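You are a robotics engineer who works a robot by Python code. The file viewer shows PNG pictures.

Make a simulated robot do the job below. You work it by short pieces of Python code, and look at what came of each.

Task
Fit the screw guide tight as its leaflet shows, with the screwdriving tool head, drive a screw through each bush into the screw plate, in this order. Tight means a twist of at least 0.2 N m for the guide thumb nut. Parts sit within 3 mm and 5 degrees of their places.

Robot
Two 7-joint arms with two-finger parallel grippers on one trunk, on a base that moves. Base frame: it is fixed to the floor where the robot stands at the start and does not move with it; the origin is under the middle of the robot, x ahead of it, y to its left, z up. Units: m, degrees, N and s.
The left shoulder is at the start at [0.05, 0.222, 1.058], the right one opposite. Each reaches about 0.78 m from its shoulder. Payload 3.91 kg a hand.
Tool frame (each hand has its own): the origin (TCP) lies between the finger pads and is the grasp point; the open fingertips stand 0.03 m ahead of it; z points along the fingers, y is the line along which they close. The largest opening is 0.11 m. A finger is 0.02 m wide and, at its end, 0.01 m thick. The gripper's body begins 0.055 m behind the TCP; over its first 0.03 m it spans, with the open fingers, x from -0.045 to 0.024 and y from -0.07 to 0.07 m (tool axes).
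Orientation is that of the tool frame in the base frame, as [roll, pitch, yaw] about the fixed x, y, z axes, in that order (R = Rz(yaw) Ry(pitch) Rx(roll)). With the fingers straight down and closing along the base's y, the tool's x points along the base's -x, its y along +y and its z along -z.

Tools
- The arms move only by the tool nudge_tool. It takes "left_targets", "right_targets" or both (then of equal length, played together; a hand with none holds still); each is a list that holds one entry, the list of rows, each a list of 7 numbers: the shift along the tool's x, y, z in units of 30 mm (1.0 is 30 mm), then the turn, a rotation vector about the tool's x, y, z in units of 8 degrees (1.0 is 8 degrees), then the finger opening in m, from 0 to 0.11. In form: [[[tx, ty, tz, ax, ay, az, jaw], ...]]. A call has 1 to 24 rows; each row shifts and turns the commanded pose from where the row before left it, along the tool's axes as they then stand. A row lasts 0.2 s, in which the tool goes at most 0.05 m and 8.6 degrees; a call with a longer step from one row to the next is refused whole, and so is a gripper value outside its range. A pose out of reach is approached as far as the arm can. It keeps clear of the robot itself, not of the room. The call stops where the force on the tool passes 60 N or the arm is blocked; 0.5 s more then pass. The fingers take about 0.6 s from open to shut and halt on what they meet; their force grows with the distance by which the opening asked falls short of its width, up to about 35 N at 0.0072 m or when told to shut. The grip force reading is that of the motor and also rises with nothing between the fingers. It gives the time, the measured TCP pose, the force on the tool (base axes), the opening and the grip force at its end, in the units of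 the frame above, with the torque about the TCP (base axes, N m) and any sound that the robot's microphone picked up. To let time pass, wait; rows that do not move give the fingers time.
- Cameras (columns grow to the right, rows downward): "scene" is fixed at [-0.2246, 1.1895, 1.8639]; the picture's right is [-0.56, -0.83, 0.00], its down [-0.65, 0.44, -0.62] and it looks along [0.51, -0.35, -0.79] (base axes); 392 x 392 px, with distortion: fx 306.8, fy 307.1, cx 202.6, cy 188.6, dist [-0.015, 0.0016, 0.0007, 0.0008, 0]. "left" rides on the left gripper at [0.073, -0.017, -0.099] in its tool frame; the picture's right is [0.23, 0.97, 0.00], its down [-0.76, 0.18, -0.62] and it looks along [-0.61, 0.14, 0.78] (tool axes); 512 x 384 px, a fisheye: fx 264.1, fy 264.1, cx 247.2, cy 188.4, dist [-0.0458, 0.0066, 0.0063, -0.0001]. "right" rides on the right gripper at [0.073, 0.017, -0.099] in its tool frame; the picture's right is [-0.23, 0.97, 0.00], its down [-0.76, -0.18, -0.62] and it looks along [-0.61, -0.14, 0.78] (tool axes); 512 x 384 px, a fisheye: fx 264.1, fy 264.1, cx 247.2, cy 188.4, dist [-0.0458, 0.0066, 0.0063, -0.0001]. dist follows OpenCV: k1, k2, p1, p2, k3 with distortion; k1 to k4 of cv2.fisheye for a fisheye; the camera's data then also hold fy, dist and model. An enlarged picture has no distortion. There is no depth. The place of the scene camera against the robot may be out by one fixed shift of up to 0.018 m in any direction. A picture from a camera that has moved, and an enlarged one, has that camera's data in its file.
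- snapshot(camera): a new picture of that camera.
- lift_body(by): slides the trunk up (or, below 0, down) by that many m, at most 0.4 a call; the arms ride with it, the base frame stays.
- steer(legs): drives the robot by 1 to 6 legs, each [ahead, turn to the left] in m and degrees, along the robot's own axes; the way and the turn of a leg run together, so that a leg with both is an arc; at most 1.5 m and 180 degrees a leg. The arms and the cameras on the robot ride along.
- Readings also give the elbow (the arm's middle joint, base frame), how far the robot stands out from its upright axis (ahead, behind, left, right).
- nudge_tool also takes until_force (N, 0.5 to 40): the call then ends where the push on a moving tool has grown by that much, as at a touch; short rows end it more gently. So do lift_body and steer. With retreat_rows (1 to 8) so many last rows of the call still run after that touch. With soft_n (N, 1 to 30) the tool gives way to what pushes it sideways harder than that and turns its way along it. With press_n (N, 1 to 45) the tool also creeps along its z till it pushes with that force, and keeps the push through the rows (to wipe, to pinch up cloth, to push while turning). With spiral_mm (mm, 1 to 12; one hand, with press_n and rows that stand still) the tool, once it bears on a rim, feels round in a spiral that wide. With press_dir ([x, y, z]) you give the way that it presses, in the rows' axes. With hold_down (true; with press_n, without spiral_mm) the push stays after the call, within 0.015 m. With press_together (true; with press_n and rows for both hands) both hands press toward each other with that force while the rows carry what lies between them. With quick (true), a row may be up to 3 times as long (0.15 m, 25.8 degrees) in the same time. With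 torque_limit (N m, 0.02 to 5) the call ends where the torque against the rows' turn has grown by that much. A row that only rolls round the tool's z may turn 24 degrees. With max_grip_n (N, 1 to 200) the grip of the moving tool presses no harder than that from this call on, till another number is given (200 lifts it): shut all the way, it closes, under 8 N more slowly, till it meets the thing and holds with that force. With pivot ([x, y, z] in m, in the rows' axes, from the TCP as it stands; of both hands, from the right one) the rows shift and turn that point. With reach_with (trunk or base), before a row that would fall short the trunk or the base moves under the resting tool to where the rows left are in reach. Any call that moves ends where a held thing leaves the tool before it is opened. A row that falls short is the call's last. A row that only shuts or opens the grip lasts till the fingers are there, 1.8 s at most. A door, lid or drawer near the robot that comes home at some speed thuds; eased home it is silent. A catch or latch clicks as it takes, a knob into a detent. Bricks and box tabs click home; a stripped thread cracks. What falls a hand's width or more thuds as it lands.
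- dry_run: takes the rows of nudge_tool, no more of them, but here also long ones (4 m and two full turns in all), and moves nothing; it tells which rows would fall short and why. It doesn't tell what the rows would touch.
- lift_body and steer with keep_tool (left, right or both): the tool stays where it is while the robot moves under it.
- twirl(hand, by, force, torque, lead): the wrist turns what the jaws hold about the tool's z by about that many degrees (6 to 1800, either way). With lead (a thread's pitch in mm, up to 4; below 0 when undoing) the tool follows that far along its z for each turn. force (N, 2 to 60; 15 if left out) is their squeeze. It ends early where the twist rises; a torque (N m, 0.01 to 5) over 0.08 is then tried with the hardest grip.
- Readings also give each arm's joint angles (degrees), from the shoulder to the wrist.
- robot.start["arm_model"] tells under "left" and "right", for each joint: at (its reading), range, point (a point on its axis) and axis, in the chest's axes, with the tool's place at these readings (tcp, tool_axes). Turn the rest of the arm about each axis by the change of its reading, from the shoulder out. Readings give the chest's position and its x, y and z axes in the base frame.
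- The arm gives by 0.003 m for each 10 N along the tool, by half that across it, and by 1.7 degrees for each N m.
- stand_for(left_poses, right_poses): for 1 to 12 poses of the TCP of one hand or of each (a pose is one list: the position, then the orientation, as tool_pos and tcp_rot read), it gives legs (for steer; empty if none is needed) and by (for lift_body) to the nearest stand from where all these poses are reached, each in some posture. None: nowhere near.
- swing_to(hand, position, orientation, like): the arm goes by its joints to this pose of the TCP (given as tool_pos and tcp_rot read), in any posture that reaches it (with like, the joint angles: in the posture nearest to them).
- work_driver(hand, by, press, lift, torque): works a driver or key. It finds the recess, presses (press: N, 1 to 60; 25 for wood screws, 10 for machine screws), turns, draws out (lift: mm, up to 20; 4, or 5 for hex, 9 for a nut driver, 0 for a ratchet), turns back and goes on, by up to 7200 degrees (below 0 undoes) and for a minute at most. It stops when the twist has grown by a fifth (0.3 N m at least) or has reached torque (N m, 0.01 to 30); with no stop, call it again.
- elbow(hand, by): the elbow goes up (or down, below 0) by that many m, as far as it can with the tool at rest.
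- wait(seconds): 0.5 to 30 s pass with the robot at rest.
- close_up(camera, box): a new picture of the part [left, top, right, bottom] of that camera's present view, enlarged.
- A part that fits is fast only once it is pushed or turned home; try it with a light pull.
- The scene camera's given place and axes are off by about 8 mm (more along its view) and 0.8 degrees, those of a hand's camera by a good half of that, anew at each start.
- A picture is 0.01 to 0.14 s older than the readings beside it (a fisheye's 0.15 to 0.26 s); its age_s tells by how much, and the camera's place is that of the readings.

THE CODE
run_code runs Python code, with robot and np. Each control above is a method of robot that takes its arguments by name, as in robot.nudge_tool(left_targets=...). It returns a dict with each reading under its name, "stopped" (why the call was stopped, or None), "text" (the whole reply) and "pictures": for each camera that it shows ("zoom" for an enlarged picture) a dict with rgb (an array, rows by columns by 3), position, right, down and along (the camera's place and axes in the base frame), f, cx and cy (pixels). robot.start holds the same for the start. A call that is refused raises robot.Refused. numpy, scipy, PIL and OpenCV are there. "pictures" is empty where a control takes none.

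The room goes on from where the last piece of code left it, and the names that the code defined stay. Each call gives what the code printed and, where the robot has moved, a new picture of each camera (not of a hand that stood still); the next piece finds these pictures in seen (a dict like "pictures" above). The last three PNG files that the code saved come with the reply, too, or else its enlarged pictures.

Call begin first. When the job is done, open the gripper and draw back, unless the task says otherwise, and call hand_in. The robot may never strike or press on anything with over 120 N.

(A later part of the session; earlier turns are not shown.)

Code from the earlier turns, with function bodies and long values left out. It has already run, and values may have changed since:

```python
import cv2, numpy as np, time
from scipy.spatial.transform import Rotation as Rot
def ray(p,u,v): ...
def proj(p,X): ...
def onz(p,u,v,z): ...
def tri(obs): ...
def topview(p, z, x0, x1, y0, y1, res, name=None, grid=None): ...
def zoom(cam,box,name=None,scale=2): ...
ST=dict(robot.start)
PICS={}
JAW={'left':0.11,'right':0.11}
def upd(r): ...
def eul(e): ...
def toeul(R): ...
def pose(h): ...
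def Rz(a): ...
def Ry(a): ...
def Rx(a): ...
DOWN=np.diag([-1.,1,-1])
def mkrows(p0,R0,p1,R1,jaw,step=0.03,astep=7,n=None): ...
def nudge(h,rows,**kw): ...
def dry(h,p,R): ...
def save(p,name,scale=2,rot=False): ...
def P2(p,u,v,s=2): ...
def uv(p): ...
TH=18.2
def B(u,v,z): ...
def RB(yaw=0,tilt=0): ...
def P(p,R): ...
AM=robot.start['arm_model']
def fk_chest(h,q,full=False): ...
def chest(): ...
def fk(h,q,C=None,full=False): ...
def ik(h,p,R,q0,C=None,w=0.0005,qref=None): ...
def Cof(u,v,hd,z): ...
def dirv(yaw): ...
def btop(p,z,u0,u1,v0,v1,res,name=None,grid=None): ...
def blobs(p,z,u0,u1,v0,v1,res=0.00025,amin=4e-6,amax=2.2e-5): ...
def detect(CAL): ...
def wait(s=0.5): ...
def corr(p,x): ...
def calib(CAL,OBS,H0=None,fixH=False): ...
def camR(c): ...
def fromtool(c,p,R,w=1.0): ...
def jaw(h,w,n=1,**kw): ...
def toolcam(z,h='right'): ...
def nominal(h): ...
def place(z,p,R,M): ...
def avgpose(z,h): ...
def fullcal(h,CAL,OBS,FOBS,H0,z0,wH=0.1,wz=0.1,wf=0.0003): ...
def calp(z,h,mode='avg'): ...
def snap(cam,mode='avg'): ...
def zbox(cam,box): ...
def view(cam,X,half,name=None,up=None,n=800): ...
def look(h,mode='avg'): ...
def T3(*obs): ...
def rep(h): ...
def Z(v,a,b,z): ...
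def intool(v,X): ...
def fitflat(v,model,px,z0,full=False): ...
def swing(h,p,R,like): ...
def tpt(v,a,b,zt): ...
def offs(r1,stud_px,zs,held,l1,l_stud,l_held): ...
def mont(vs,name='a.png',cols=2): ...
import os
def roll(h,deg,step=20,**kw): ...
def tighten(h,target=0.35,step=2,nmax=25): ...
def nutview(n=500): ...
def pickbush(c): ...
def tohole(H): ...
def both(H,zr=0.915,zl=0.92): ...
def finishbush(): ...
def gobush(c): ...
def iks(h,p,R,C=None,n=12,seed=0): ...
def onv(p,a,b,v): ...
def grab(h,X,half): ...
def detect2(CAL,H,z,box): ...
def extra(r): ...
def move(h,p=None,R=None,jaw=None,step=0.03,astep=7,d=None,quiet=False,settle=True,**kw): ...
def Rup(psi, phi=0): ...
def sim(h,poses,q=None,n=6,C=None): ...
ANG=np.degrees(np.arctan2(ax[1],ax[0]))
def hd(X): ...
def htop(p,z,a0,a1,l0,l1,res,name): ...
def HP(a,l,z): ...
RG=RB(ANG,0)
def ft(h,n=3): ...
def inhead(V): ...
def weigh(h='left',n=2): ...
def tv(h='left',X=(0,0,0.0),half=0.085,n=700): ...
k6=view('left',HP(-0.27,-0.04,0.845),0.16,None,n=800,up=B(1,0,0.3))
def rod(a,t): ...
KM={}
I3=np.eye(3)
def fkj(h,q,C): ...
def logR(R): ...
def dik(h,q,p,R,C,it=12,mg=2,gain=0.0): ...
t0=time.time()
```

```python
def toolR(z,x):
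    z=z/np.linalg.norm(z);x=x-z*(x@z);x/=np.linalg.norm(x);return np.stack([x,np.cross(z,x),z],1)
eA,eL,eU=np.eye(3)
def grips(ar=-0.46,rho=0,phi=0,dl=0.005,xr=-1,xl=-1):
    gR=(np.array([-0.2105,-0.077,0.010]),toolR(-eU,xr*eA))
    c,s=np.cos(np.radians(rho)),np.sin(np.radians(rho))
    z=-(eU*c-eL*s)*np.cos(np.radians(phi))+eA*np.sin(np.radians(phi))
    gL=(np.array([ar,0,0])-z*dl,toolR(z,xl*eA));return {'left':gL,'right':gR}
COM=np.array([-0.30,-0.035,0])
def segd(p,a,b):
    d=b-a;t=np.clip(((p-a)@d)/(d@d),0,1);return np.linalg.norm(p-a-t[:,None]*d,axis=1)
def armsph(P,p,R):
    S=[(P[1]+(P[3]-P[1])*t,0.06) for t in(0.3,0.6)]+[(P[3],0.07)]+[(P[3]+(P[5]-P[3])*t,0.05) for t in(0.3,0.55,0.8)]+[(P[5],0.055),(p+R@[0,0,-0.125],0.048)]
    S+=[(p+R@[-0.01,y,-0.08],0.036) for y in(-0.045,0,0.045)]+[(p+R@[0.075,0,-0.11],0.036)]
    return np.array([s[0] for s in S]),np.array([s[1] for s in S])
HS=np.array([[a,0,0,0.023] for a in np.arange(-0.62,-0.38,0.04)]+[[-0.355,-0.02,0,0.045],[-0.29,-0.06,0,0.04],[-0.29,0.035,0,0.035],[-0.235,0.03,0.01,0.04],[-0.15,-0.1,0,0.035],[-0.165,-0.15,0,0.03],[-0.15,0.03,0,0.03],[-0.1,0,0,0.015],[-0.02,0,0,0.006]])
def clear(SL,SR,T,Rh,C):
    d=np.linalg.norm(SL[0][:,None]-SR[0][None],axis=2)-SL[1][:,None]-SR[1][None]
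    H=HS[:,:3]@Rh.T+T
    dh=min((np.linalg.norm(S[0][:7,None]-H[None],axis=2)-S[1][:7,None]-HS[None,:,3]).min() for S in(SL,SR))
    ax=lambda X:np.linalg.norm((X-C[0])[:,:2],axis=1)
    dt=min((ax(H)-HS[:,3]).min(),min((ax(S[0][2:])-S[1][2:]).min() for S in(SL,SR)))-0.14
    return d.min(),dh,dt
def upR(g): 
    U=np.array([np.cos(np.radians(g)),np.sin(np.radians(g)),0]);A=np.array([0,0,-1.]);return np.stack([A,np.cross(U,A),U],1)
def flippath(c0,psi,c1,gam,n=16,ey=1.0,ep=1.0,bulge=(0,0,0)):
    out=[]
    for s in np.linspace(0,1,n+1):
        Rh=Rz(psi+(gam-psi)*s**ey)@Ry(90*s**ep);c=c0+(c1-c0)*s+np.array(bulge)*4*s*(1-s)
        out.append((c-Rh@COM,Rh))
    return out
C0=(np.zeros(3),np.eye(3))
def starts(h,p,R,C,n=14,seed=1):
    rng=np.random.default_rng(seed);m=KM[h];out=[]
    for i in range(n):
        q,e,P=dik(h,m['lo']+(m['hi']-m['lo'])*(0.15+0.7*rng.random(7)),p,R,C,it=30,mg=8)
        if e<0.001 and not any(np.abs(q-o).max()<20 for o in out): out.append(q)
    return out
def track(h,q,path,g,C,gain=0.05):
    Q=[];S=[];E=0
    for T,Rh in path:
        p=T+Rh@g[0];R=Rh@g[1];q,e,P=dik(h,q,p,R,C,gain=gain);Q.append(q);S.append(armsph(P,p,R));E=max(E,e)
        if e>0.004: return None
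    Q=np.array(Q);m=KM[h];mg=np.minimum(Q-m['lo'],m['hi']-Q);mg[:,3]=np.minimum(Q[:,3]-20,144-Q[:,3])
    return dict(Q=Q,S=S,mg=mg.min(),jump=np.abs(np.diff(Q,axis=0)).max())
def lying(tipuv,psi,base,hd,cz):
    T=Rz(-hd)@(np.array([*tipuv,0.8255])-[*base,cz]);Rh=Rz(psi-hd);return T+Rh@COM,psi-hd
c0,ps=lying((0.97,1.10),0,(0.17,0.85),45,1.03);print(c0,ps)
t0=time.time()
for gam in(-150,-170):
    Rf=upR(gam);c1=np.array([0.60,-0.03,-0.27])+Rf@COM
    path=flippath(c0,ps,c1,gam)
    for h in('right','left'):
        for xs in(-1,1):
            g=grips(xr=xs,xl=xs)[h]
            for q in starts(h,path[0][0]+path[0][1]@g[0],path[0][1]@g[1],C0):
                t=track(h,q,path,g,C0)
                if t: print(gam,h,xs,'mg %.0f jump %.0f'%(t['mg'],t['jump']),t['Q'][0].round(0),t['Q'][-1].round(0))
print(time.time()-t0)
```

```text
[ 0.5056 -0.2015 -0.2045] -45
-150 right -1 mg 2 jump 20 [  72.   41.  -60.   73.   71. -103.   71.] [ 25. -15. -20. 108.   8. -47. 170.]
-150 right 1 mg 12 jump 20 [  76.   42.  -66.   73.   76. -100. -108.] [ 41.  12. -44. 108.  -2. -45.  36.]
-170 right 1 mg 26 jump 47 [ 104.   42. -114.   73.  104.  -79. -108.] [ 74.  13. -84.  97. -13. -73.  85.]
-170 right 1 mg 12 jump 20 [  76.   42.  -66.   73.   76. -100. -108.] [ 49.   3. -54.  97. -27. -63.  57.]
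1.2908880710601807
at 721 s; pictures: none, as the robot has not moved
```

```python
def wallclear(S,base,hd,cz):
    X=S[0]@Rz(hd).T+[*base,cz]
    du=np.maximum(0,0.505-X[:,0]);dw=np.hypot(du,np.maximum(0,1.195-X[:,1]))-S[1]
    db=np.hypot(np.maximum(0,0.46-X[:,0]),np.maximum(0,X[:,2]-0.81))-S[1]
    return min(dw.min(),db.min())
def evalp(p,seeds=None,ns=8,n=16):
    c0,ps=lying(p['tip'],p['psi'],p['base'],p['hd'],p['cz'])
    c1=np.array([p['r']*np.cos(np.radians(p['b'])),p['r']*np.sin(np.radians(p['b'])),p['zt']])+upR(p['gam'])@COM
    path=flippath(c0,ps,c1,p['gam'],n,p['ey'],p['ep'],p['bul'])
    T,Rh=path[-1];path+=[(T+[0,0,-0.035*i],Rh) for i in(1,2)]
    g=grips(p['ar'],p['rho'],p['phi'],p['dl'],p['xr'],p['xl']);TR={}
    for h in('left','right'):
        p0=path[0][0]+path[0][1]@g[h][0];R0=path[0][1]@g[h][1]
        qs=starts(h,p0,R0,C0,ns,np.random.randint(1e6)) if seeds is None else [dik(h,seeds[h],p0,R0,C0,it=30,mg=8)[0]]
        TR[h]=[t for t in(track(h,q,path,g[h],C0) for q in qs) if t]
        if not TR[h]: return None
    best=None
    for a in TR['left']:
        for b in TR['right']:
            cl=np.array([clear(a['S'][i],b['S'][i],*path[i],C0) for i in range(len(path))]).min(0)
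            w=min(wallclear(x['S'][0],p['base'],p['hd'],p['cz']) for x in(a,b))
            sc_=min(a['mg']/20,b['mg']/20,(45-max(a['jump'],b['jump']))/20,cl[0]/0.05,cl[1]/0.04,cl[2]/0.08,w/0.04)
            if best is None or sc_>best[0]: best=(sc_,a,b,cl,w,path)
    return best
def rnd(rng):
    u=rng.uniform
    return dict(tip=(u(0.93,1.02),1.10),psi=0,base=(0.17,u(0.76,0.95)),hd=u(25,70),cz=u(0.95,1.08),r=u(0.5,0.65),b=u(-25,15),zt=u(-0.33,-0.24),gam=u(-190,-120),ey=np.exp(u(-.5,.5)),ep=np.exp(u(-.5,.5)),bul=(u(-.03,.03),u(-.05,.05),u(-.03,.05)),ar=u(-0.48,-0.42),rho=u(-50,50),phi=u(0,28),dl=0.008,xr=rng.choice([-1,1]),xl=rng.choice([-1,1]))
def show(p,b):
    print('score %.2f'%b[0],{k:(np.round(v,3).tolist()) for k,v in p.items()},'\n   mg',round(b[1]['mg']),round(b[2]['mg']),'jump',round(b[1]['jump']),round(b[2]['jump']),'cl',b[3].round(3),'wall %.3f'%b[4],'\n   L',b[1]['Q'][0].round(0),b[1]['Q'][-1].round(0),'R',b[2]['Q'][0].round(0),b[2]['Q'][-1].round(0))
rng=np.random.default_rng(0);RES=[];t0=time.time();k=0
while time.time()-t0<100:
    p=rnd(rng);b=evalp(p);k+=1
    if b: RES.append((p,b))
RES.sort(key=lambda x:-x[1][0]);print(k,len(RES))
for p,b in RES[:6]: show(p,b)
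```

```text
943 50
score 0.45 {'tip': [0.961, 1.1], 'psi': 0, 'base': [0.17, 0.77], 'hd': 48.787, 'cz': 1.038, 'r': 0.614, 'b': -0.559, 'zt': -0.288, 'gam': -138.513, 'ey': 0.706, 'ep': 0.878, 'bul': [0.023, 0.031, -0.005], 'ar': -0.461, 'rho': 40.053, 'phi': 2.449, 'dl': 0.008, 'xr': -1, 'xl': -1} 
   mg 14 9 jump 21 13 cl [0.098 0.1   0.104] wall 0.018 
   L [  93.   -6. -105.   84.   63. -101.   41.] [ 126.    8. -114.   88.   35.  -69.  -76.] R [  72.   31.  -55.   61. -117.  104. -109.] [  27.    6.  -34.   97. -152.   26.   -6.]
score 0.45 {'tip': [0.97, 1.1], 'psi': 0, 'base': [0.17, 0.865], 'hd': 47.669, 'cz': 1.006, 'r': 0.57, 'b': 11.688, 'zt': -0.328, 'gam': -122.116, 'ey': 0.68, 'ep': 0.933, 'bul': [0.012, 0.03, 0.023], 'ar': -0.451, 'rho': 39.035, 'phi': 12.172, 'dl': 0.008, 'xr': -1, 'xl': -1} 
   mg 9 13 jump 18 11 cl [0.11  0.071 0.121] wall 0.020 
   L [  94.  -14.  -98.   89.   61. -105.   49.] [ 127.   22. -114.  108.   44.  -89.  -74.] R [ 119.   45. -134.   79.  115.  -73.   71.] [  79.   13. -112.   91.  127.   35.  136.]
score 0.41 {'tip': [0.954, 1.1], 'psi': 0, 'base': [0.17, 0.836], 'hd': 26.623, 'cz': 1.043, 'r': 0.565, 'b': -9.546, 'zt': -0.31, 'gam': -130.396, 'ey': 0.646, 'ep': 0.831, 'bul': [0.026, 0.014, -0.021], 'ar': -0.468, 'rho': 37.631, 'phi': 6.04, 'dl': 0.008, 'xr': -1, 'xl': 1} 
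   mg 8 21 jump 30 14 cl [0.05  0.1   0.075] wall 0.020 
   L [  97.   13. -109.  111. -108.  105.   69.] [ 131.  -15. -115.   75. -126.   83.  -73.] R [  97.    4. -117.   41.  -65.   79. -121.] [ 53.  50. -80. 112. -61. -14. -56.]
score 0.40 {'tip': [0.969, 1.1], 'psi': 0, 'base': [0.17, 0.921], 'hd': 36.947, 'cz': 1.072, 'r': 0.517, 'b': 5.767, 'zt': -0.328, 'gam': -173.458, 'ey': 1.449, 'ep': 0.861, 'bul': [0.026, 0.043, 0.034], 'ar': -0.456, 'rho': 35.827, 'phi': 12.799, 'dl': 0.008, 'xr': 1, 'xl': -1} 
   mg 8 15 jump 16 36 cl [0.12  0.055 0.078] wall 0.025 
   L [  99.  -15. -114.   95.   73.  -93.   70.] [ 122.   44. -105.  121.   37.  -44.  -97.] R [  82.   43.  -86.   76.   85.  -87. -110.] [ 37.  -6. -73.  86. -52. -71.  78.]
score 0.36 {'tip': [0.934, 1.1], 'psi': 0, 'base': [0.17, 0.83], 'hd': 54.491, 'cz': 1.004, 'r': 0.622, 'b': -2.851, 'zt': -0.283, 'gam': -133.905, 'ey': 1.065, 'ep': 1.096, 'bul': [-0.011, 0.041, 0.019], 'ar': -0.479, 'rho': 29.482, 'phi': 1.424, 'dl': 0.008, 'xr': -1, 'xl': -1} 
   mg 7 14 jump 13 29 cl [0.114 0.077 0.098] wall 0.034 
   L [100.  -9. -99.  93.  78. -99.  46.] [ 128.   -9. -118.   68.   47.  -79.  -79.] R [ 101.   59. -101.   89.  -84.   88.  -95.] [ 100.   23. -132.   98.  -50.  -44.  -26.]
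score 0.36 {'tip': [0.971, 1.1], 'psi': 0, 'base': [0.17, 0.773], 'hd': 69.528, 'cz': 1.041, 'r': 0.603, 'b': 4.316, 'zt': -0.315, 'gam': -142.977, 'ey': 0.731, 'ep': 0.836, 'bul': [0.006, 0.018, -0.002], 'ar': -0.477, 'rho': 40.764, 'phi': 23.084, 'dl': 0.008, 'xr': 1, 'xl': -1} 
   mg 8 12 jump 18 12 cl [0.137 0.073 0.061] wall 0.014 
   L [ 66. -15. -86.  87.  20. -94.  16.] [ 109.   22.  -83.   91.   47.  -76. -111.] R [  50.   67.  -38.   85.   74. -102. -101.] [ 25.  -3. -39.  91.   0. -22.  13.]
at 721 s; pictures: none, as the robot has not moved
```

```python
import copy
LIM=dict(hd=(20,75),cz=(0.93,1.10),r=(0.5,0.68),b=(-30,25),zt=(-0.33,-0.22),gam=(-200,-110),ey=(0.6,1.6),ep=(0.7,1.6),ar=(-0.47,-0.43),rho=(-50,70),phi=(0,22))
SG=dict(hd=4,cz=0.015,r=0.015,b=3,zt=0.01,gam=5,ey=0.08,ep=0.08,ar=0.008,rho=5,phi=4)
def mutate(p,rng,s=1):
    q=copy.deepcopy(p)
    for k in SG:
        if rng.random()<0.5: q[k]=float(np.clip(q[k]+s*SG[k]*rng.normal(),*LIM[k]))
        q[k]=float(np.clip(q[k],*LIM[k]))
    q['tip']=(float(np.clip(p['tip'][0]+s*0.006*rng.normal(),0.92,0.48-q['ar'])),1.09)
    q['base']=(float(np.clip(p['base'][0]+s*0.008*rng.normal(),0.10,0.17)),float(np.clip(p['base'][1]+s*0.015*rng.normal(),0.7,0.98)))
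    q['bul']=tuple(np.clip(np.array(p['bul'])+s*0.01*rng.normal(size=3),-0.08,0.08));return q
def opt(p,b,secs,rng):
    t0=time.time();cur=-9
    while time.time()-t0<secs:
        q=mutate(p,rng,rng.choice([0.4,1,2]));sd={'left':b[1]['Q'][0]+rng.normal(size=7)*5,'right':b[2]['Q'][0]+rng.normal(size=7)*5}
        c=evalp(q,sd)
        if c and c[0]>cur: p,b,cur=q,c,c[0]
    return p,b
OPT=[opt(p,b,22,rng) for p,b in RES[:6]]
for p,b in OPT: show(p,b)
```

```text
score 0.85 {'tip': [0.922, 1.09], 'psi': 0, 'base': [0.169, 0.703], 'hd': 68.21, 'cz': 1.048, 'r': 0.62, 'b': 0.301, 'zt': -0.33, 'gam': -131.489, 'ey': 0.614, 'ep': 1.005, 'bul': [-0.046, 0.043, -0.011], 'ar': -0.469, 'rho': 31.645, 'phi': 16.648, 'dl': 0.008, 'xr': -1, 'xl': -1} 
   mg 19 18 jump 20 17 cl [0.135 0.112 0.141] wall 0.034 
   L [ 87.  -4. -98.  89.  51. -80.  26.] [ 122.    0. -110.   74.   52.  -81.  -85.] R [  70.   59.  -65.   82. -101.   96.  -92.] [  37.   19.  -53.   90. -145.    9.    5.]
score 1.04 {'tip': [0.92, 1.09], 'psi': 0, 'base': [0.162, 0.7], 'hd': 47.926, 'cz': 1.015, 'r': 0.55, 'b': 16.003, 'zt': -0.33, 'gam': -116.325, 'ey': 0.774, 'ep': 0.936, 'bul': [-0.008, 0.054, 0.012], 'ar': -0.47, 'rho': 25.781, 'phi': 22.0, 'dl': 0.008, 'xr': -1, 'xl': -1} 
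   mg 21 22 jump 24 14 cl [0.144 0.106 0.15 ] wall 0.044 
   L [ 114.   19. -121.  110.   67.  -62.   47.] [ 140.   15. -122.  100.   71.  -94.  -70.] R [ 102.   19. -118.   49.  115.  -80.   73.] [  84.    7. -120.   92.  125.   38.  144.]
score 1.09 {'tip': [0.924, 1.09], 'psi': 0, 'base': [0.148, 0.84], 'hd': 29.08, 'cz': 1.029, 'r': 0.627, 'b': 6.775, 'zt': -0.265, 'gam': -141.799, 'ey': 0.885, 'ep': 0.976, 'bul': [0.016, 0.003, -0.069], 'ar': -0.467, 'rho': 24.661, 'phi': 12.048, 'dl': 0.008, 'xr': -1, 'xl': 1} 
   mg 23 23 jump 22 14 cl [0.063 0.112 0.122] wall 0.044 
   L [ 115.   13. -119.  118.  -98.   79.   72.] [ 136.   10. -121.   83. -123.   68.  -85.] R [ 104.   12. -124.   55.  -60.   75. -116.] [  97.    4. -124.   87.  -22.  -49.  -45.]
score 1.19 {'tip': [0.92, 1.09], 'psi': 0, 'base': [0.166, 0.824], 'hd': 50.297, 'cz': 1.099, 'r': 0.525, 'b': -3.982, 'zt': -0.323, 'gam': -165.75, 'ey': 0.906, 'ep': 1.078, 'bul': [0.052, 0.08, 0.02], 'ar': -0.466, 'rho': 21.314, 'phi': 18.617, 'dl': 0.008, 'xr': 1, 'xl': -1} 
   mg 25 24 jump 21 18 cl [0.192 0.11  0.105] wall 0.047 
   L [  86.    5. -105.  108.   53.  -83.   56.] [ 128.   12. -103.  103.   52.  -73.  -84.] R [ 75.  52. -82.  86.  81. -86. -95.] [ 36.  15. -70. 107. -43. -62.  76.]
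score 1.02 {'tip': [0.92, 1.09], 'psi': 0, 'base': [0.161, 0.76], 'hd': 47.755, 'cz': 1.009, 'r': 0.601, 'b': 2.333, 'zt': -0.326, 'gam': -138.739, 'ey': 1.072, 'ep': 0.902, 'bul': [0.03, 0.05, -0.002], 'ar': -0.47, 'rho': 28.255, 'phi': 21.347, 'dl': 0.008, 'xr': -1, 'xl': -1} 
   mg 21 22 jump 18 14 cl [0.143 0.086 0.131] wall 0.041 
   L [ 103.   15. -106.  114.   62.  -81.   51.] [ 128.    7. -112.   83.   60.  -77.  -86.] R [ 110.   30. -125.   68.  -64.   75. -103.] [  82.   18. -116.   93.  -40.  -46.  -50.]
score 1.29 {'tip': [0.92, 1.09], 'psi': 0, 'base': [0.16, 0.704], 'hd': 60.829, 'cz': 1.1, 'r': 0.605, 'b': 0.264, 'zt': -0.311, 'gam': -165.01, 'ey': 0.785, 'ep': 1.12, 'bul': [-0.038, 0.047, -0.078], 'ar': -0.47, 'rho': 19.232, 'phi': 19.593, 'dl': 0.008, 'xr': 1, 'xl': -1} 
   mg 26 28 jump 19 17 cl [0.198 0.095 0.141] wall 0.051 
   L [ 62.   7. -76.  91.  39. -85.  13.] [ 111.   16.  -88.   88.   43.  -74. -105.] R [ 83.  46. -92.  69.  88. -81. -96.] [ 44.   5. -66.  86. -39. -52.  77.]
at 721 s; pictures: none, as the robot has not moved
```

```python
def benchS(h,q,p,R):
    x,Rr,P,J=fkj(h,np.array(q,float),chest());S=armsph(P,p,R);return (S[0]@Rz(TH),S[1]),uv(P[3])
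def wallb(S):
    X=S[0];du=np.maximum(0,0.505-X[:,0]);return (np.hypot(du,np.maximum(0,1.195-X[:,1]))-S[1]).min()
def sim2(h,poses,q=None,n=6,gain=0.03):
    q=np.array(ST[h+'_joint angles'],float) if q is None else np.array(q,float);C=chest()
    p0,R0=fkj(h,q,C)[:2]
    for p,R in poses:
        rv=logR(R0.T@R);w=9;me=0;zmin=9
        for i in range(1,n+1):
            pp=p0+(p-p0)*i/n;RR=R0@Rot.from_rotvec(rv*i/n).as_matrix();q,e,P=dik(h,q,pp,RR,C,gain=gain)
            S,el=benchS(h,q,pp,RR);w=min(w,wallb(S));me=max(me,e);zmin=min(zmin,el[2])
        print(q.round(0),'elbow',el.round(3),'wall %.3f err %.4f'%(w,me));p0,R0=p,R
    return q
sim2('left',[(HP(-0.353,-0.0215,0.90),RG),(HP(-0.353,-0.0215,0.838),RG)]+[(B(u,1.0785,0.838),RB(0)) for u in(0.82,0.76,0.70,0.64,0.567)])
```

```text
[ -49.   62.   76.   65.   63. -102.  -12.] elbow [0.543 1.066 1.039] wall 0.028 err 0.0003
[-44.  60.  65.  61.  63. -93. -13.] elbow [0.539 1.061 1.02 ] wall 0.028 err 0.0002
[-42.  57.  65.  66.  61. -95.   0.] elbow [0.532 1.061 1.011] wall 0.029 err 0.0000
[ -48.   45.   72.   83.   60. -100.    4.] elbow [0.474 1.079 0.987] wall 0.036 err 0.0000
[ -51.   34.   76.   98.   60. -103.    5.] elbow [0.417 1.086 0.973] wall 0.036 err 0.0003
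[ -54.   23.   80.  109.   60. -105.    5.] elbow [0.358 1.084 0.965] wall 0.036 err 0.0002
[ -58.    9.   83.  121.   61. -104.    1.] elbow [0.285 1.067 0.966] wall 0.036 err 0.0003
at 721 s; pictures: none, as the robot has not moved
```

```python
move('left',HP(-0.356,-0.020,0.90),RG,step=0.01,until_force=5)
snap('left','tool');k3=view('left',HP(-0.355,-0.0215,0.845),0.085,'a.png',n=900,up=B(1,0,0.3))
```

```text
left t 725.2 uvz [0.8263 1.0914 0.9007] ypr [-10.8  -0.3  -0. ] F [ 0.2  0.3 -0.6] M [ 0.   -0.02  0.02] w 0.1102 gf 0.0 q [ -51   62   76   64   65 -101  -12]
at 725 s; pictures: scene, left, a.png
```

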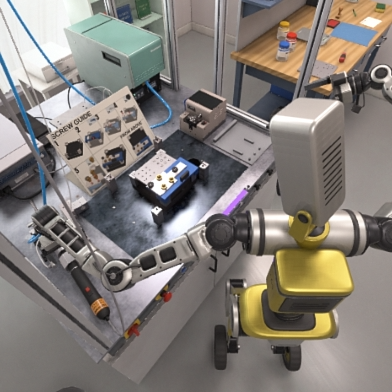

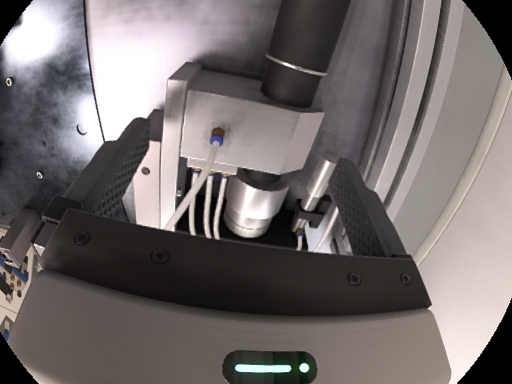

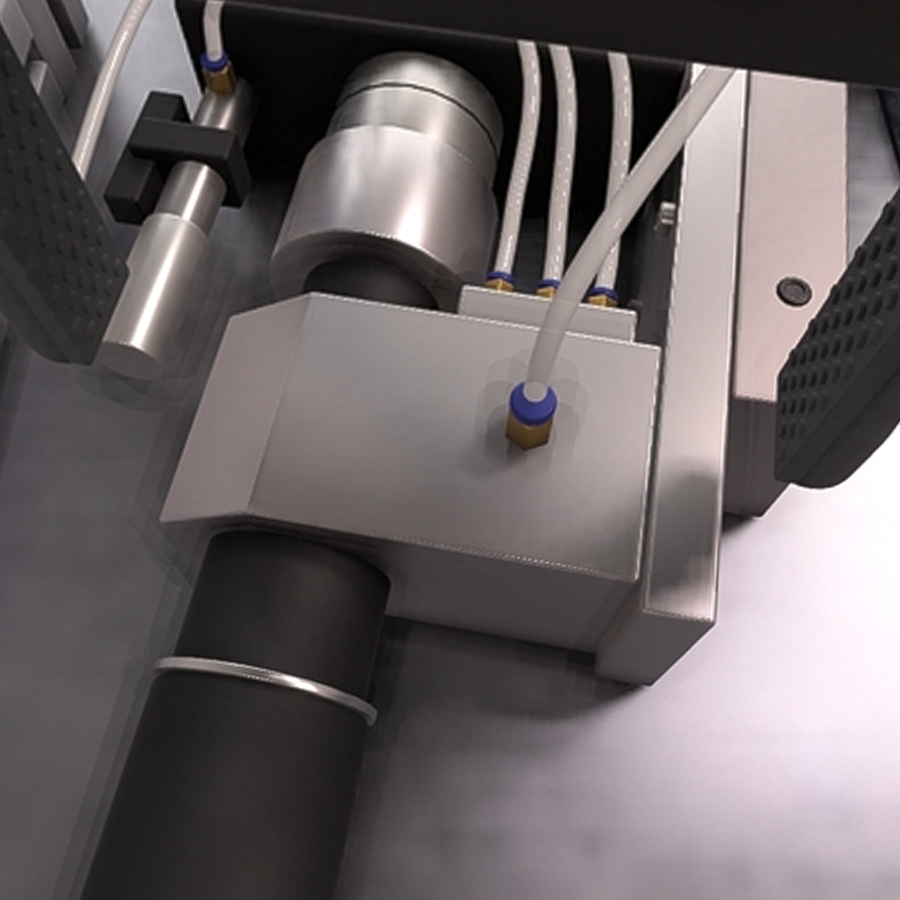

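```python
t=hd(uv(k3['tool'][0]))
pl=[hd(Z(k3,161,520,0.836)),hd(Z(k3,228,315,0.836))];pr=hd(Z(k3,714,623,0.850));br=hd(Z(k3,736,398,0.85));print(t,pl,pr,br)
lc=((pl[0][1]+pl[1][1])/2+pr[1])/2
d=Rz(ANG)@np.array([br[0]-0.016-t[0],lc-t[1],0]);print(d)
move('left',d=d,quiet=True)
r=move('left',d=[0,0,-0.064],step=0.004,until_force=4)
HOME=(pose('left')[0].copy(),pose('left')[1].copy())
jaw('left',0.08);wait();rep('left')
nudge('left',[[0,0,-0.002/0.03,0,0,0,JAW['left']]]*4);weigh(n=1)
t0=tv()
```

```text
[-0.3535 -0.0185  0.0752] [array([-0.3759,  0.031 ,  0.0105]), array([-0.328 ,  0.032 ,  0.0105])] [-0.3808 -0.0714  0.0245] [-0.3367 -0.0729  0.0245]
[ 0.0005 -0.0015  0.    ]
left t 730.5 uvz [0.8248 1.0894 0.8352] ypr [-10.8  -0.3  -0. ] F [ 0.2 -0.2  0.2] M [0.   0.01 0.  ] w 0.1102 gf 0.1 q [-46  60  64  61  65 -92 -12]
left t 731.5 uvz [0.8247 1.0889 0.8352] ypr [-10.8  -0.3  -0.1] F [-0.8 -2.  -0.2] M [-0.04  0.01 -0.01] w 0.1018 gf 35.2 q [-46  60  64  61  65 -92 -12]
z 0.8369 F [  4.6  -2.1 -15.6] M [ 0.06 -0.16 -0.08] w 0.1018 ypr [-10.9  -0.3  -0.1]
at 733 s; pictures: scene, left, 1059_zoom.png
```

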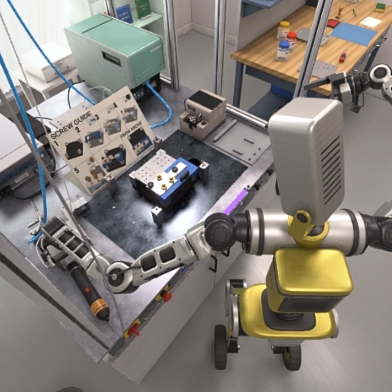

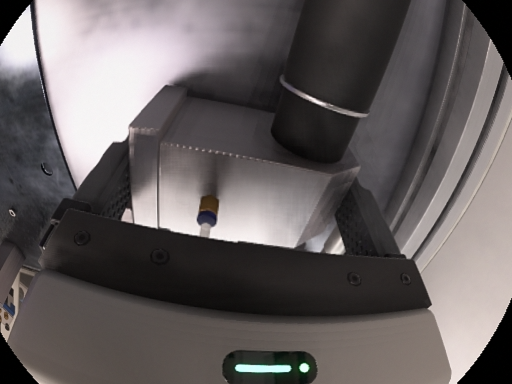

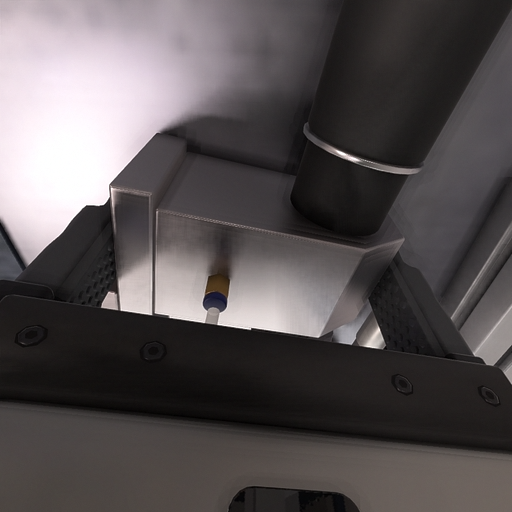

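```python
def rel(h,d=(0,0,0),rot=(0,0,0),n=1,**kw):
    p,R=pose(h);R1=Rot.from_rotvec(B(*np.radians(rot))).as_matrix()@R
    r=nudge(h,mkrows(p,R,p+B(*d),R1,JAW[h],n=n),**kw);ex=extra(r)
    if r['stopped'] or ex: print('NOTE',ex)
    return r
def st(h='left'):
    p,R=pose(h);print(uv(p),Rot.from_matrix(Rz(-TH)@R@DOWN.T).as_euler('ZYX',degrees=True).round(1),'F',uv(ST[h+'_force']).round(1),'M',uv(ST[h+'_moment']).round(2),'w',ST[h+'_grip_width'],'el',uv(ST[h+'_elbow']).round(3),np.round(ST[h+'_joint angles']).astype(int))
for i in range(4):
    r=rel('left',(-0.004,-0.0025,0),(0,0,2.8),n=4);st()
    if r['stopped']: break
```

```text
[0.8218 1.0881 0.8358] [-9.3 -0.2 -0. ] F [  3.4   0.2 -15.4] M [ 0.1   0.14 -0.42] w 0.1019 el [0.533 1.071 1.026] [-47  59  65  64  66 -92 -10]
[0.8176 1.0864 0.8355] [-6.7 -0.1 -0.1] F [ -0.9  -2.  -19.3] M [ 0.17 -0.26 -0.73] w 0.1018 el [0.527 1.07  1.026] [-47  58  65  65  65 -92  -6]
[0.8146 1.0829 0.838 ] [-3.6 -0.3 -0.1] F [  2.   -2.2 -18.2] M [ 0.12 -0.03 -0.49] w 0.1018 el [0.525 1.069 1.021] [-47  57  66  68  65 -93  -2]
[0.8102 1.0789 0.8367] [-0.6  0.   0. ] F [  0.3  -0.5 -18.1] M [-0.25 -0.34 -0.64] w 0.1018 el [0.52  1.073 1.017] [-47  56  66  69  64 -94   2]
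at 738 s; pictures: scene, left
```

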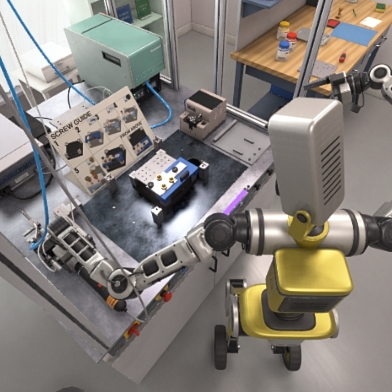

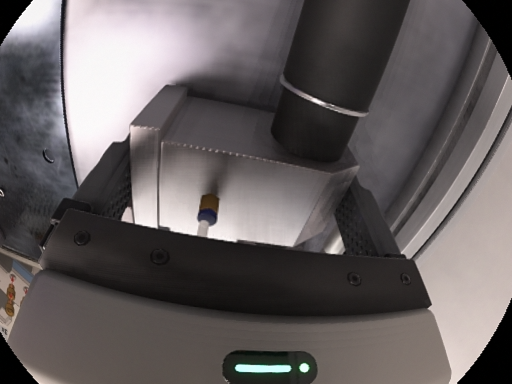

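```python
for i in range(8):
    u=uv(pose('left')[0])[0];du=max(-0.031,0.569-u)
    if abs(du)<0.002: break
    r=rel('left',(du,0,0),n=8);st()
    Fv=uv(ST['left_force'])
    if r['stopped'] or extra(r) or np.linalg.norm(Fv)>26: break
wait();st()
```

```text
[0.7789 1.0806 0.839 ] [ 0.6 -0.4  0.1] F [  4.8  -0.8 -15.6] M [-0.16 -0.29  0.01] w 0.1018 el [0.488 1.083 1.006] [-50  49  70  79  63 -96   5]
[0.7494 1.0805 0.8379] [ 0.6 -0.4  0.1] F [  5.4   1.  -13.4] M [ 0.09  0.02 -0.01] w 0.1018 el [0.459 1.09  0.999] [-52  44  73  87  63 -98   6]
[0.7183 1.0807 0.8402] [ 0.7 -0.5  0.1] F [  6.   -0.3 -14.9] M [ 0.13 -0.19  0.1 ] w 0.1018 el [0.43  1.096 0.995] [-55  38  75  94  64 -99   8]
[0.687  1.0794 0.8389] [ 0.7 -0.5  0.1] F [  4.4   0.3 -14.2] M [-0.21 -0.38  0.15] w 0.1018 el [0.396 1.098 0.99 ] [ -57   32   76  101   64 -100    8]
[0.6557 1.0792 0.8393] [ 0.6 -0.5  0.1] F [  3.9   0.8 -16.2] M [ 0.03 -0.15  0.01] w 0.1018 el [0.369 1.1   0.985] [ -58   27   78  107   64 -100    8]
[0.6237 1.0792 0.8408] [ 0.8 -0.8  0. ] F [  5.   -0.6 -13.2] M [-0.08 -0.32  0.22] w 0.1018 el [0.335 1.092 0.986] [ -60   21   79  113   64 -100    7]
[0.5934 1.0795 0.8443] [ 1.3 -0.4 -0.8] F [  4.2  -2.7 -13.9] M [-0.37 -0.16  0.39] w 0.1018 el [0.309 1.08  0.971] [ -58   14   82  117   63 -104    5]
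NOTE ['the left forearm leant on something, up to 5 N']
[0.5712 1.0789 0.8475] [ 1.7 -1.  -1. ] F [ 6.3 -3.3 -7.6] M [-0.5  -0.3   0.66] w 0.1018 el [0.285 1.074 0.973] [ -59   10   84  121   64 -104    4]
[0.5712 1.0788 0.8474] [ 1.7 -1.  -1. ] F [ 6.7 -3.  -9.1] M [-0.43 -0.26  0.67] w 0.1018 el [0.285 1.074 0.973] [ -59   10   84  121   64 -104    4]
at 754 s; pictures: scene, left
```

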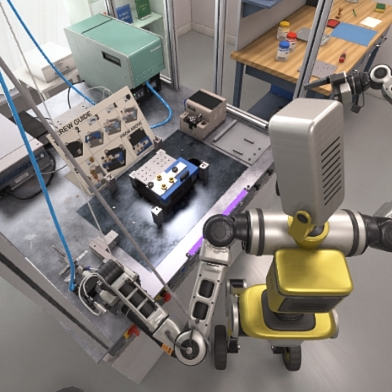

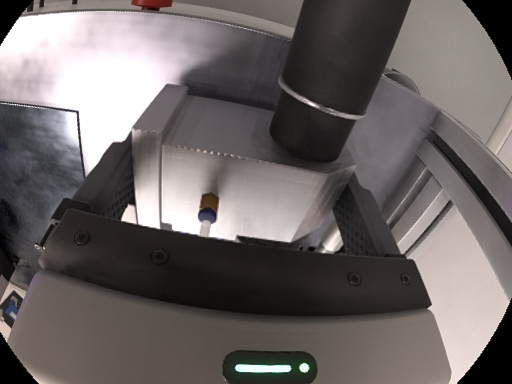

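```python
snap('scene');s1=view('scene',B(0.36,1.09,0.92),0.22,'a.png',n=900,up=B(1,0,0.3))
snap('right');print(uv(PICS['right']['position']));r1=view('right',B(0.33,1.09,0.98),0.3,'b.png',n=800)
t1=tv();mont([t0,t1],'c.png')
```

```text
[0.2946 0.2433 1.2255]
at 754 s; pictures: a.png, b.png, c.png
```

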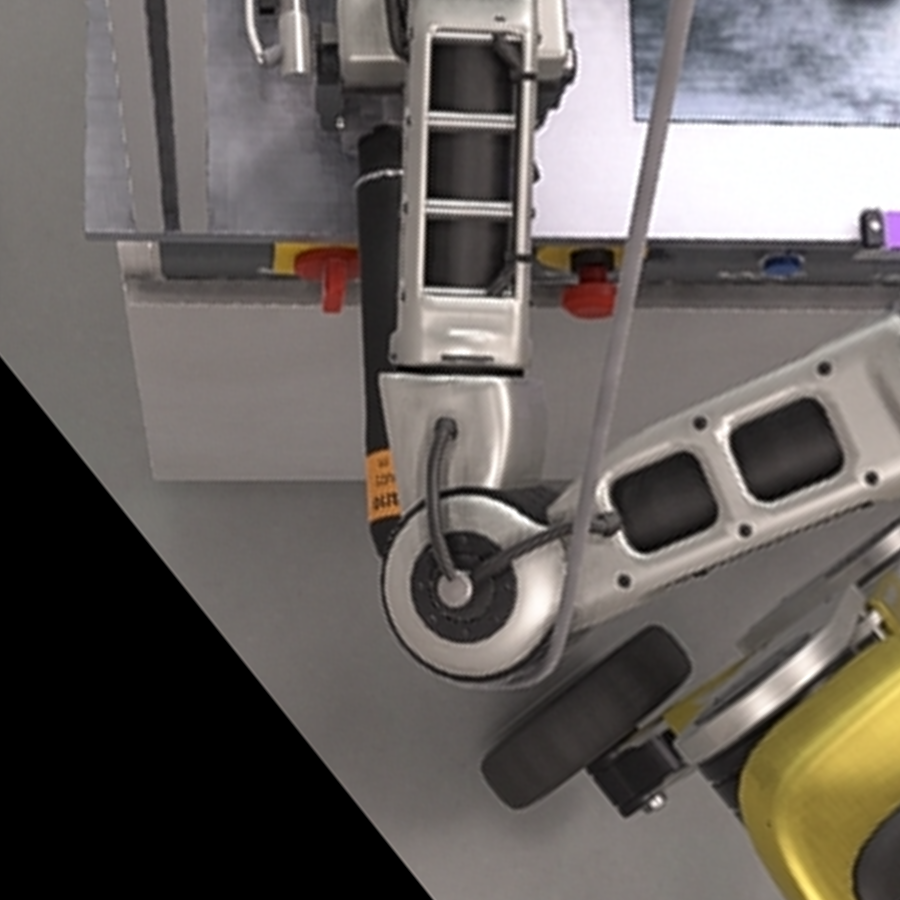

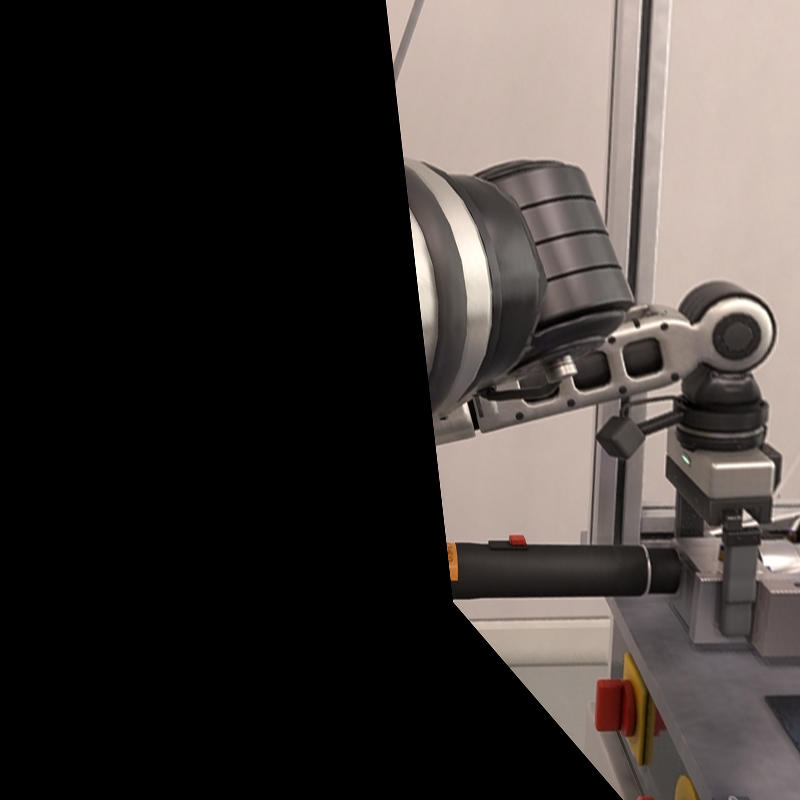

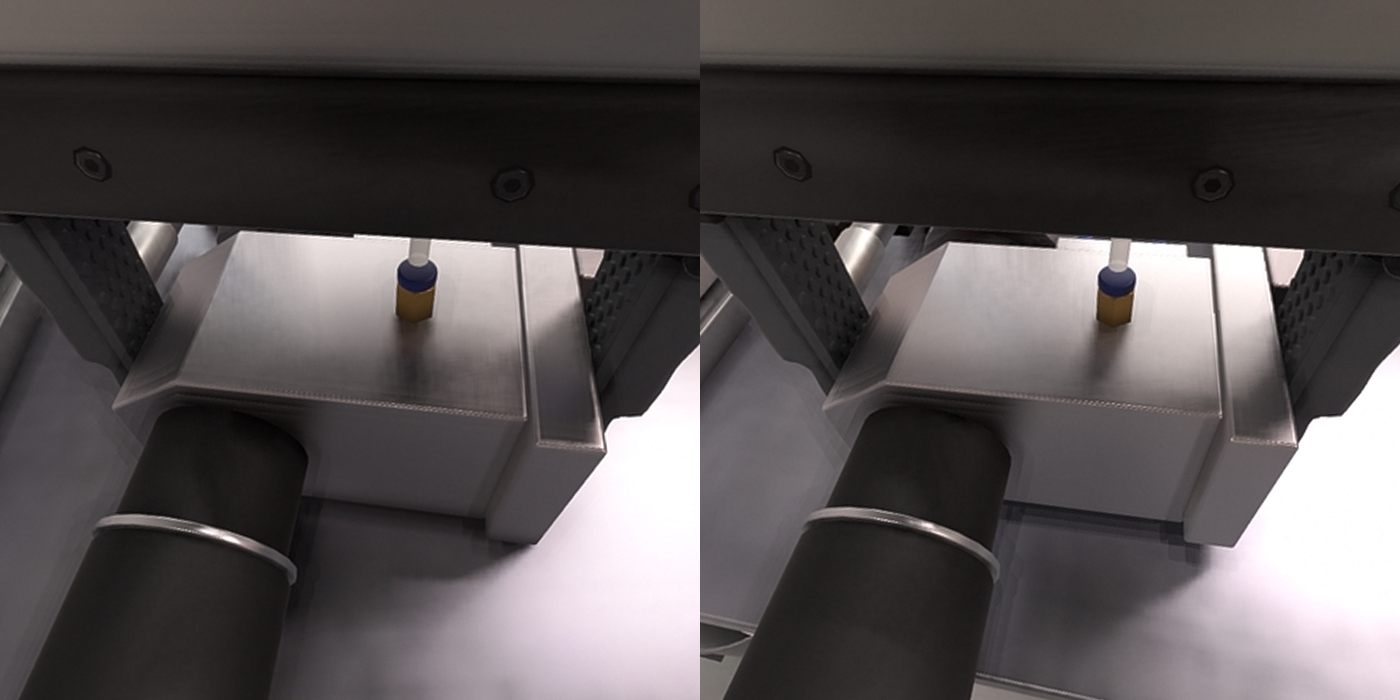

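```python
for i in range(2):
    r=rel('left',(0.03,0,0),n=8);st()
wait();st()
snap('scene');s1=view('scene',B(0.36,1.09,0.92),0.22,'a.png',n=700,up=B(1,0,0.3))
snap('right');save(PICS['right'],'b.png',2,True)
```

```text
NOTE ['the left forearm leant on something, up to 5 N']
[0.5945 1.079  0.8451] [ 1.  -0.8 -0.8] F [ -3.9  -0.9 -10.9] M [-0.46 -0.49  0.22] w 0.1018 el [0.312 1.081 0.97 ] [ -58   15   82  117   63 -104    4]
[0.6251 1.0794 0.8416] [ 0.9 -0.1 -0. ] F [ -2.6  -0.4 -15.2] M [-0.02 -0.25  0.1 ] w 0.1018 el [0.339 1.089 0.971] [ -57   20   80  112   62 -104    6]
[0.6251 1.0794 0.8417] [ 0.9 -0.1 -0. ] F [ -4.3  -1.1 -15. ] M [ 0.03 -0.21  0.17] w 0.1018 el [0.339 1.089 0.971] [ -57   21   80  112   62 -104    6]
at 759 s; pictures: scene, left, a.png, b.png
```

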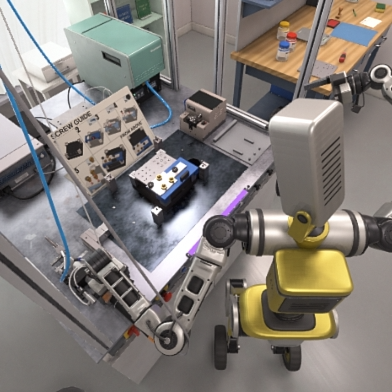

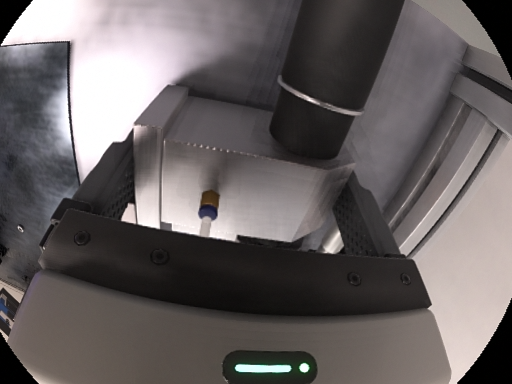

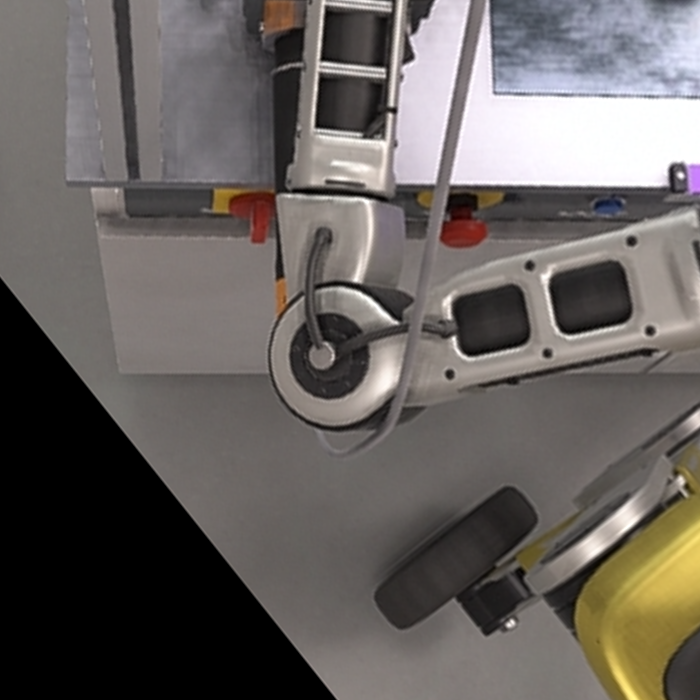

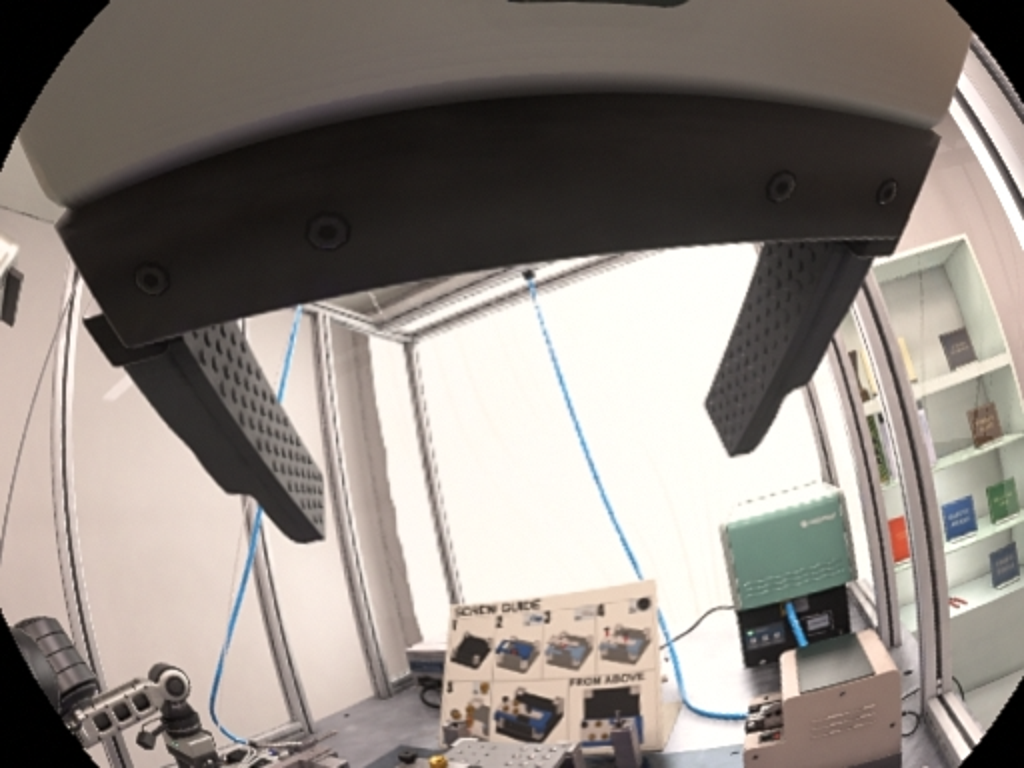

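```python
wait(0.5)
s=snap('scene');save(s,'scene.png',2.5)
l=snap('left','tool');save(l,'l.png',2)
r_=snap('right','tool');save(r_,'r.png',2)
rep('left');rep('right')
print(robot.start.keys())
print(robot.start['text'][:3000])
```

```text
left t 759.4 uvz [0.6251 1.0794 0.8417] ypr [ 0.9 -0.1 -0. ] F [ -3.2  -0.5 -15.1] M [ 0.05 -0.24  0.17] w 0.1018 gf 35.0 q [ -57   21   80  112   62 -104    6]
right t 759.4 uvz [0.3956 0.2864 1.2493] ypr [ 30.7 -65.2   0.1] F [-0.  -0.1 -0.2] M [ 0.01 -0.    0.01] w 0.1098 gf 0.0 q [-55 136  75  80 164 -61 -56]
dict_keys(['stopped', 'text', 't', 'left_tool_pos', 'left_tcp_rot', 'left_force', 'left_moment', 'left_grip_width', 'left_gripper_force', 'left_joint angles', 'left_elbow', 'right_tool_pos', 'right_tcp_rot', 'right_force', 'right_moment', 'right_grip_width', 'right_gripper_force', 'right_joint angles', 'right_elbow', 'trunk travel left (down, up)', 'robot x, y, heading', 'stands out', 'chest position', 'chest axes', 'pictures', 'arm_model'])
t: 0.0
left_tool_pos: [0.2612, 0.3846, 1.1336]
left_tcp_rot: [-179.9, 0.0, 180.0]
left_force: [-0.9, 0.0, 0.1]
left_moment: [-0.01, 0.02, 0.01]
left_grip_width: 0.11
left_gripper_force: 0.0
left_joint angles: [21.4, 121.3, 11.7, 107.9, 131.3, -110.1, 22.8]
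left_elbow: [0.0108, 0.4748, 1.2137]
right_tool_pos: [0.3392, 0.0454, 1.1813]
right_tcp_rot: [-180.0, 0.0, -179.9]
right_force: [0.3, 0.0, -0.3]
right_moment: [-0.02, -0.01, -0.01]
right_grip_width: 0.11
right_gripper_force: 0.1
right_joint angles: [126.6, 0.5, -73.5, 69.7, -58.1, 115.2, -98.0]
right_elbow: [0.2887, -0.2054, 1.2408]
trunk travel left (down, up): [-0.3, 0.182]
robot x, y, heading: [0.0015, 0.0005, 0.2]
stands out: [0.383, 0.293, 0.546, 0.293]
chest position: [-0.0002, -0.0001, 1.0591]
chest axes: [[1.0, 0.0, 0.0], [0.0, 1.0, 0.0], [0.0, 0.0, 1.0]]
at 759 s; pictures: scene, scene.png, l.png, r.png
```

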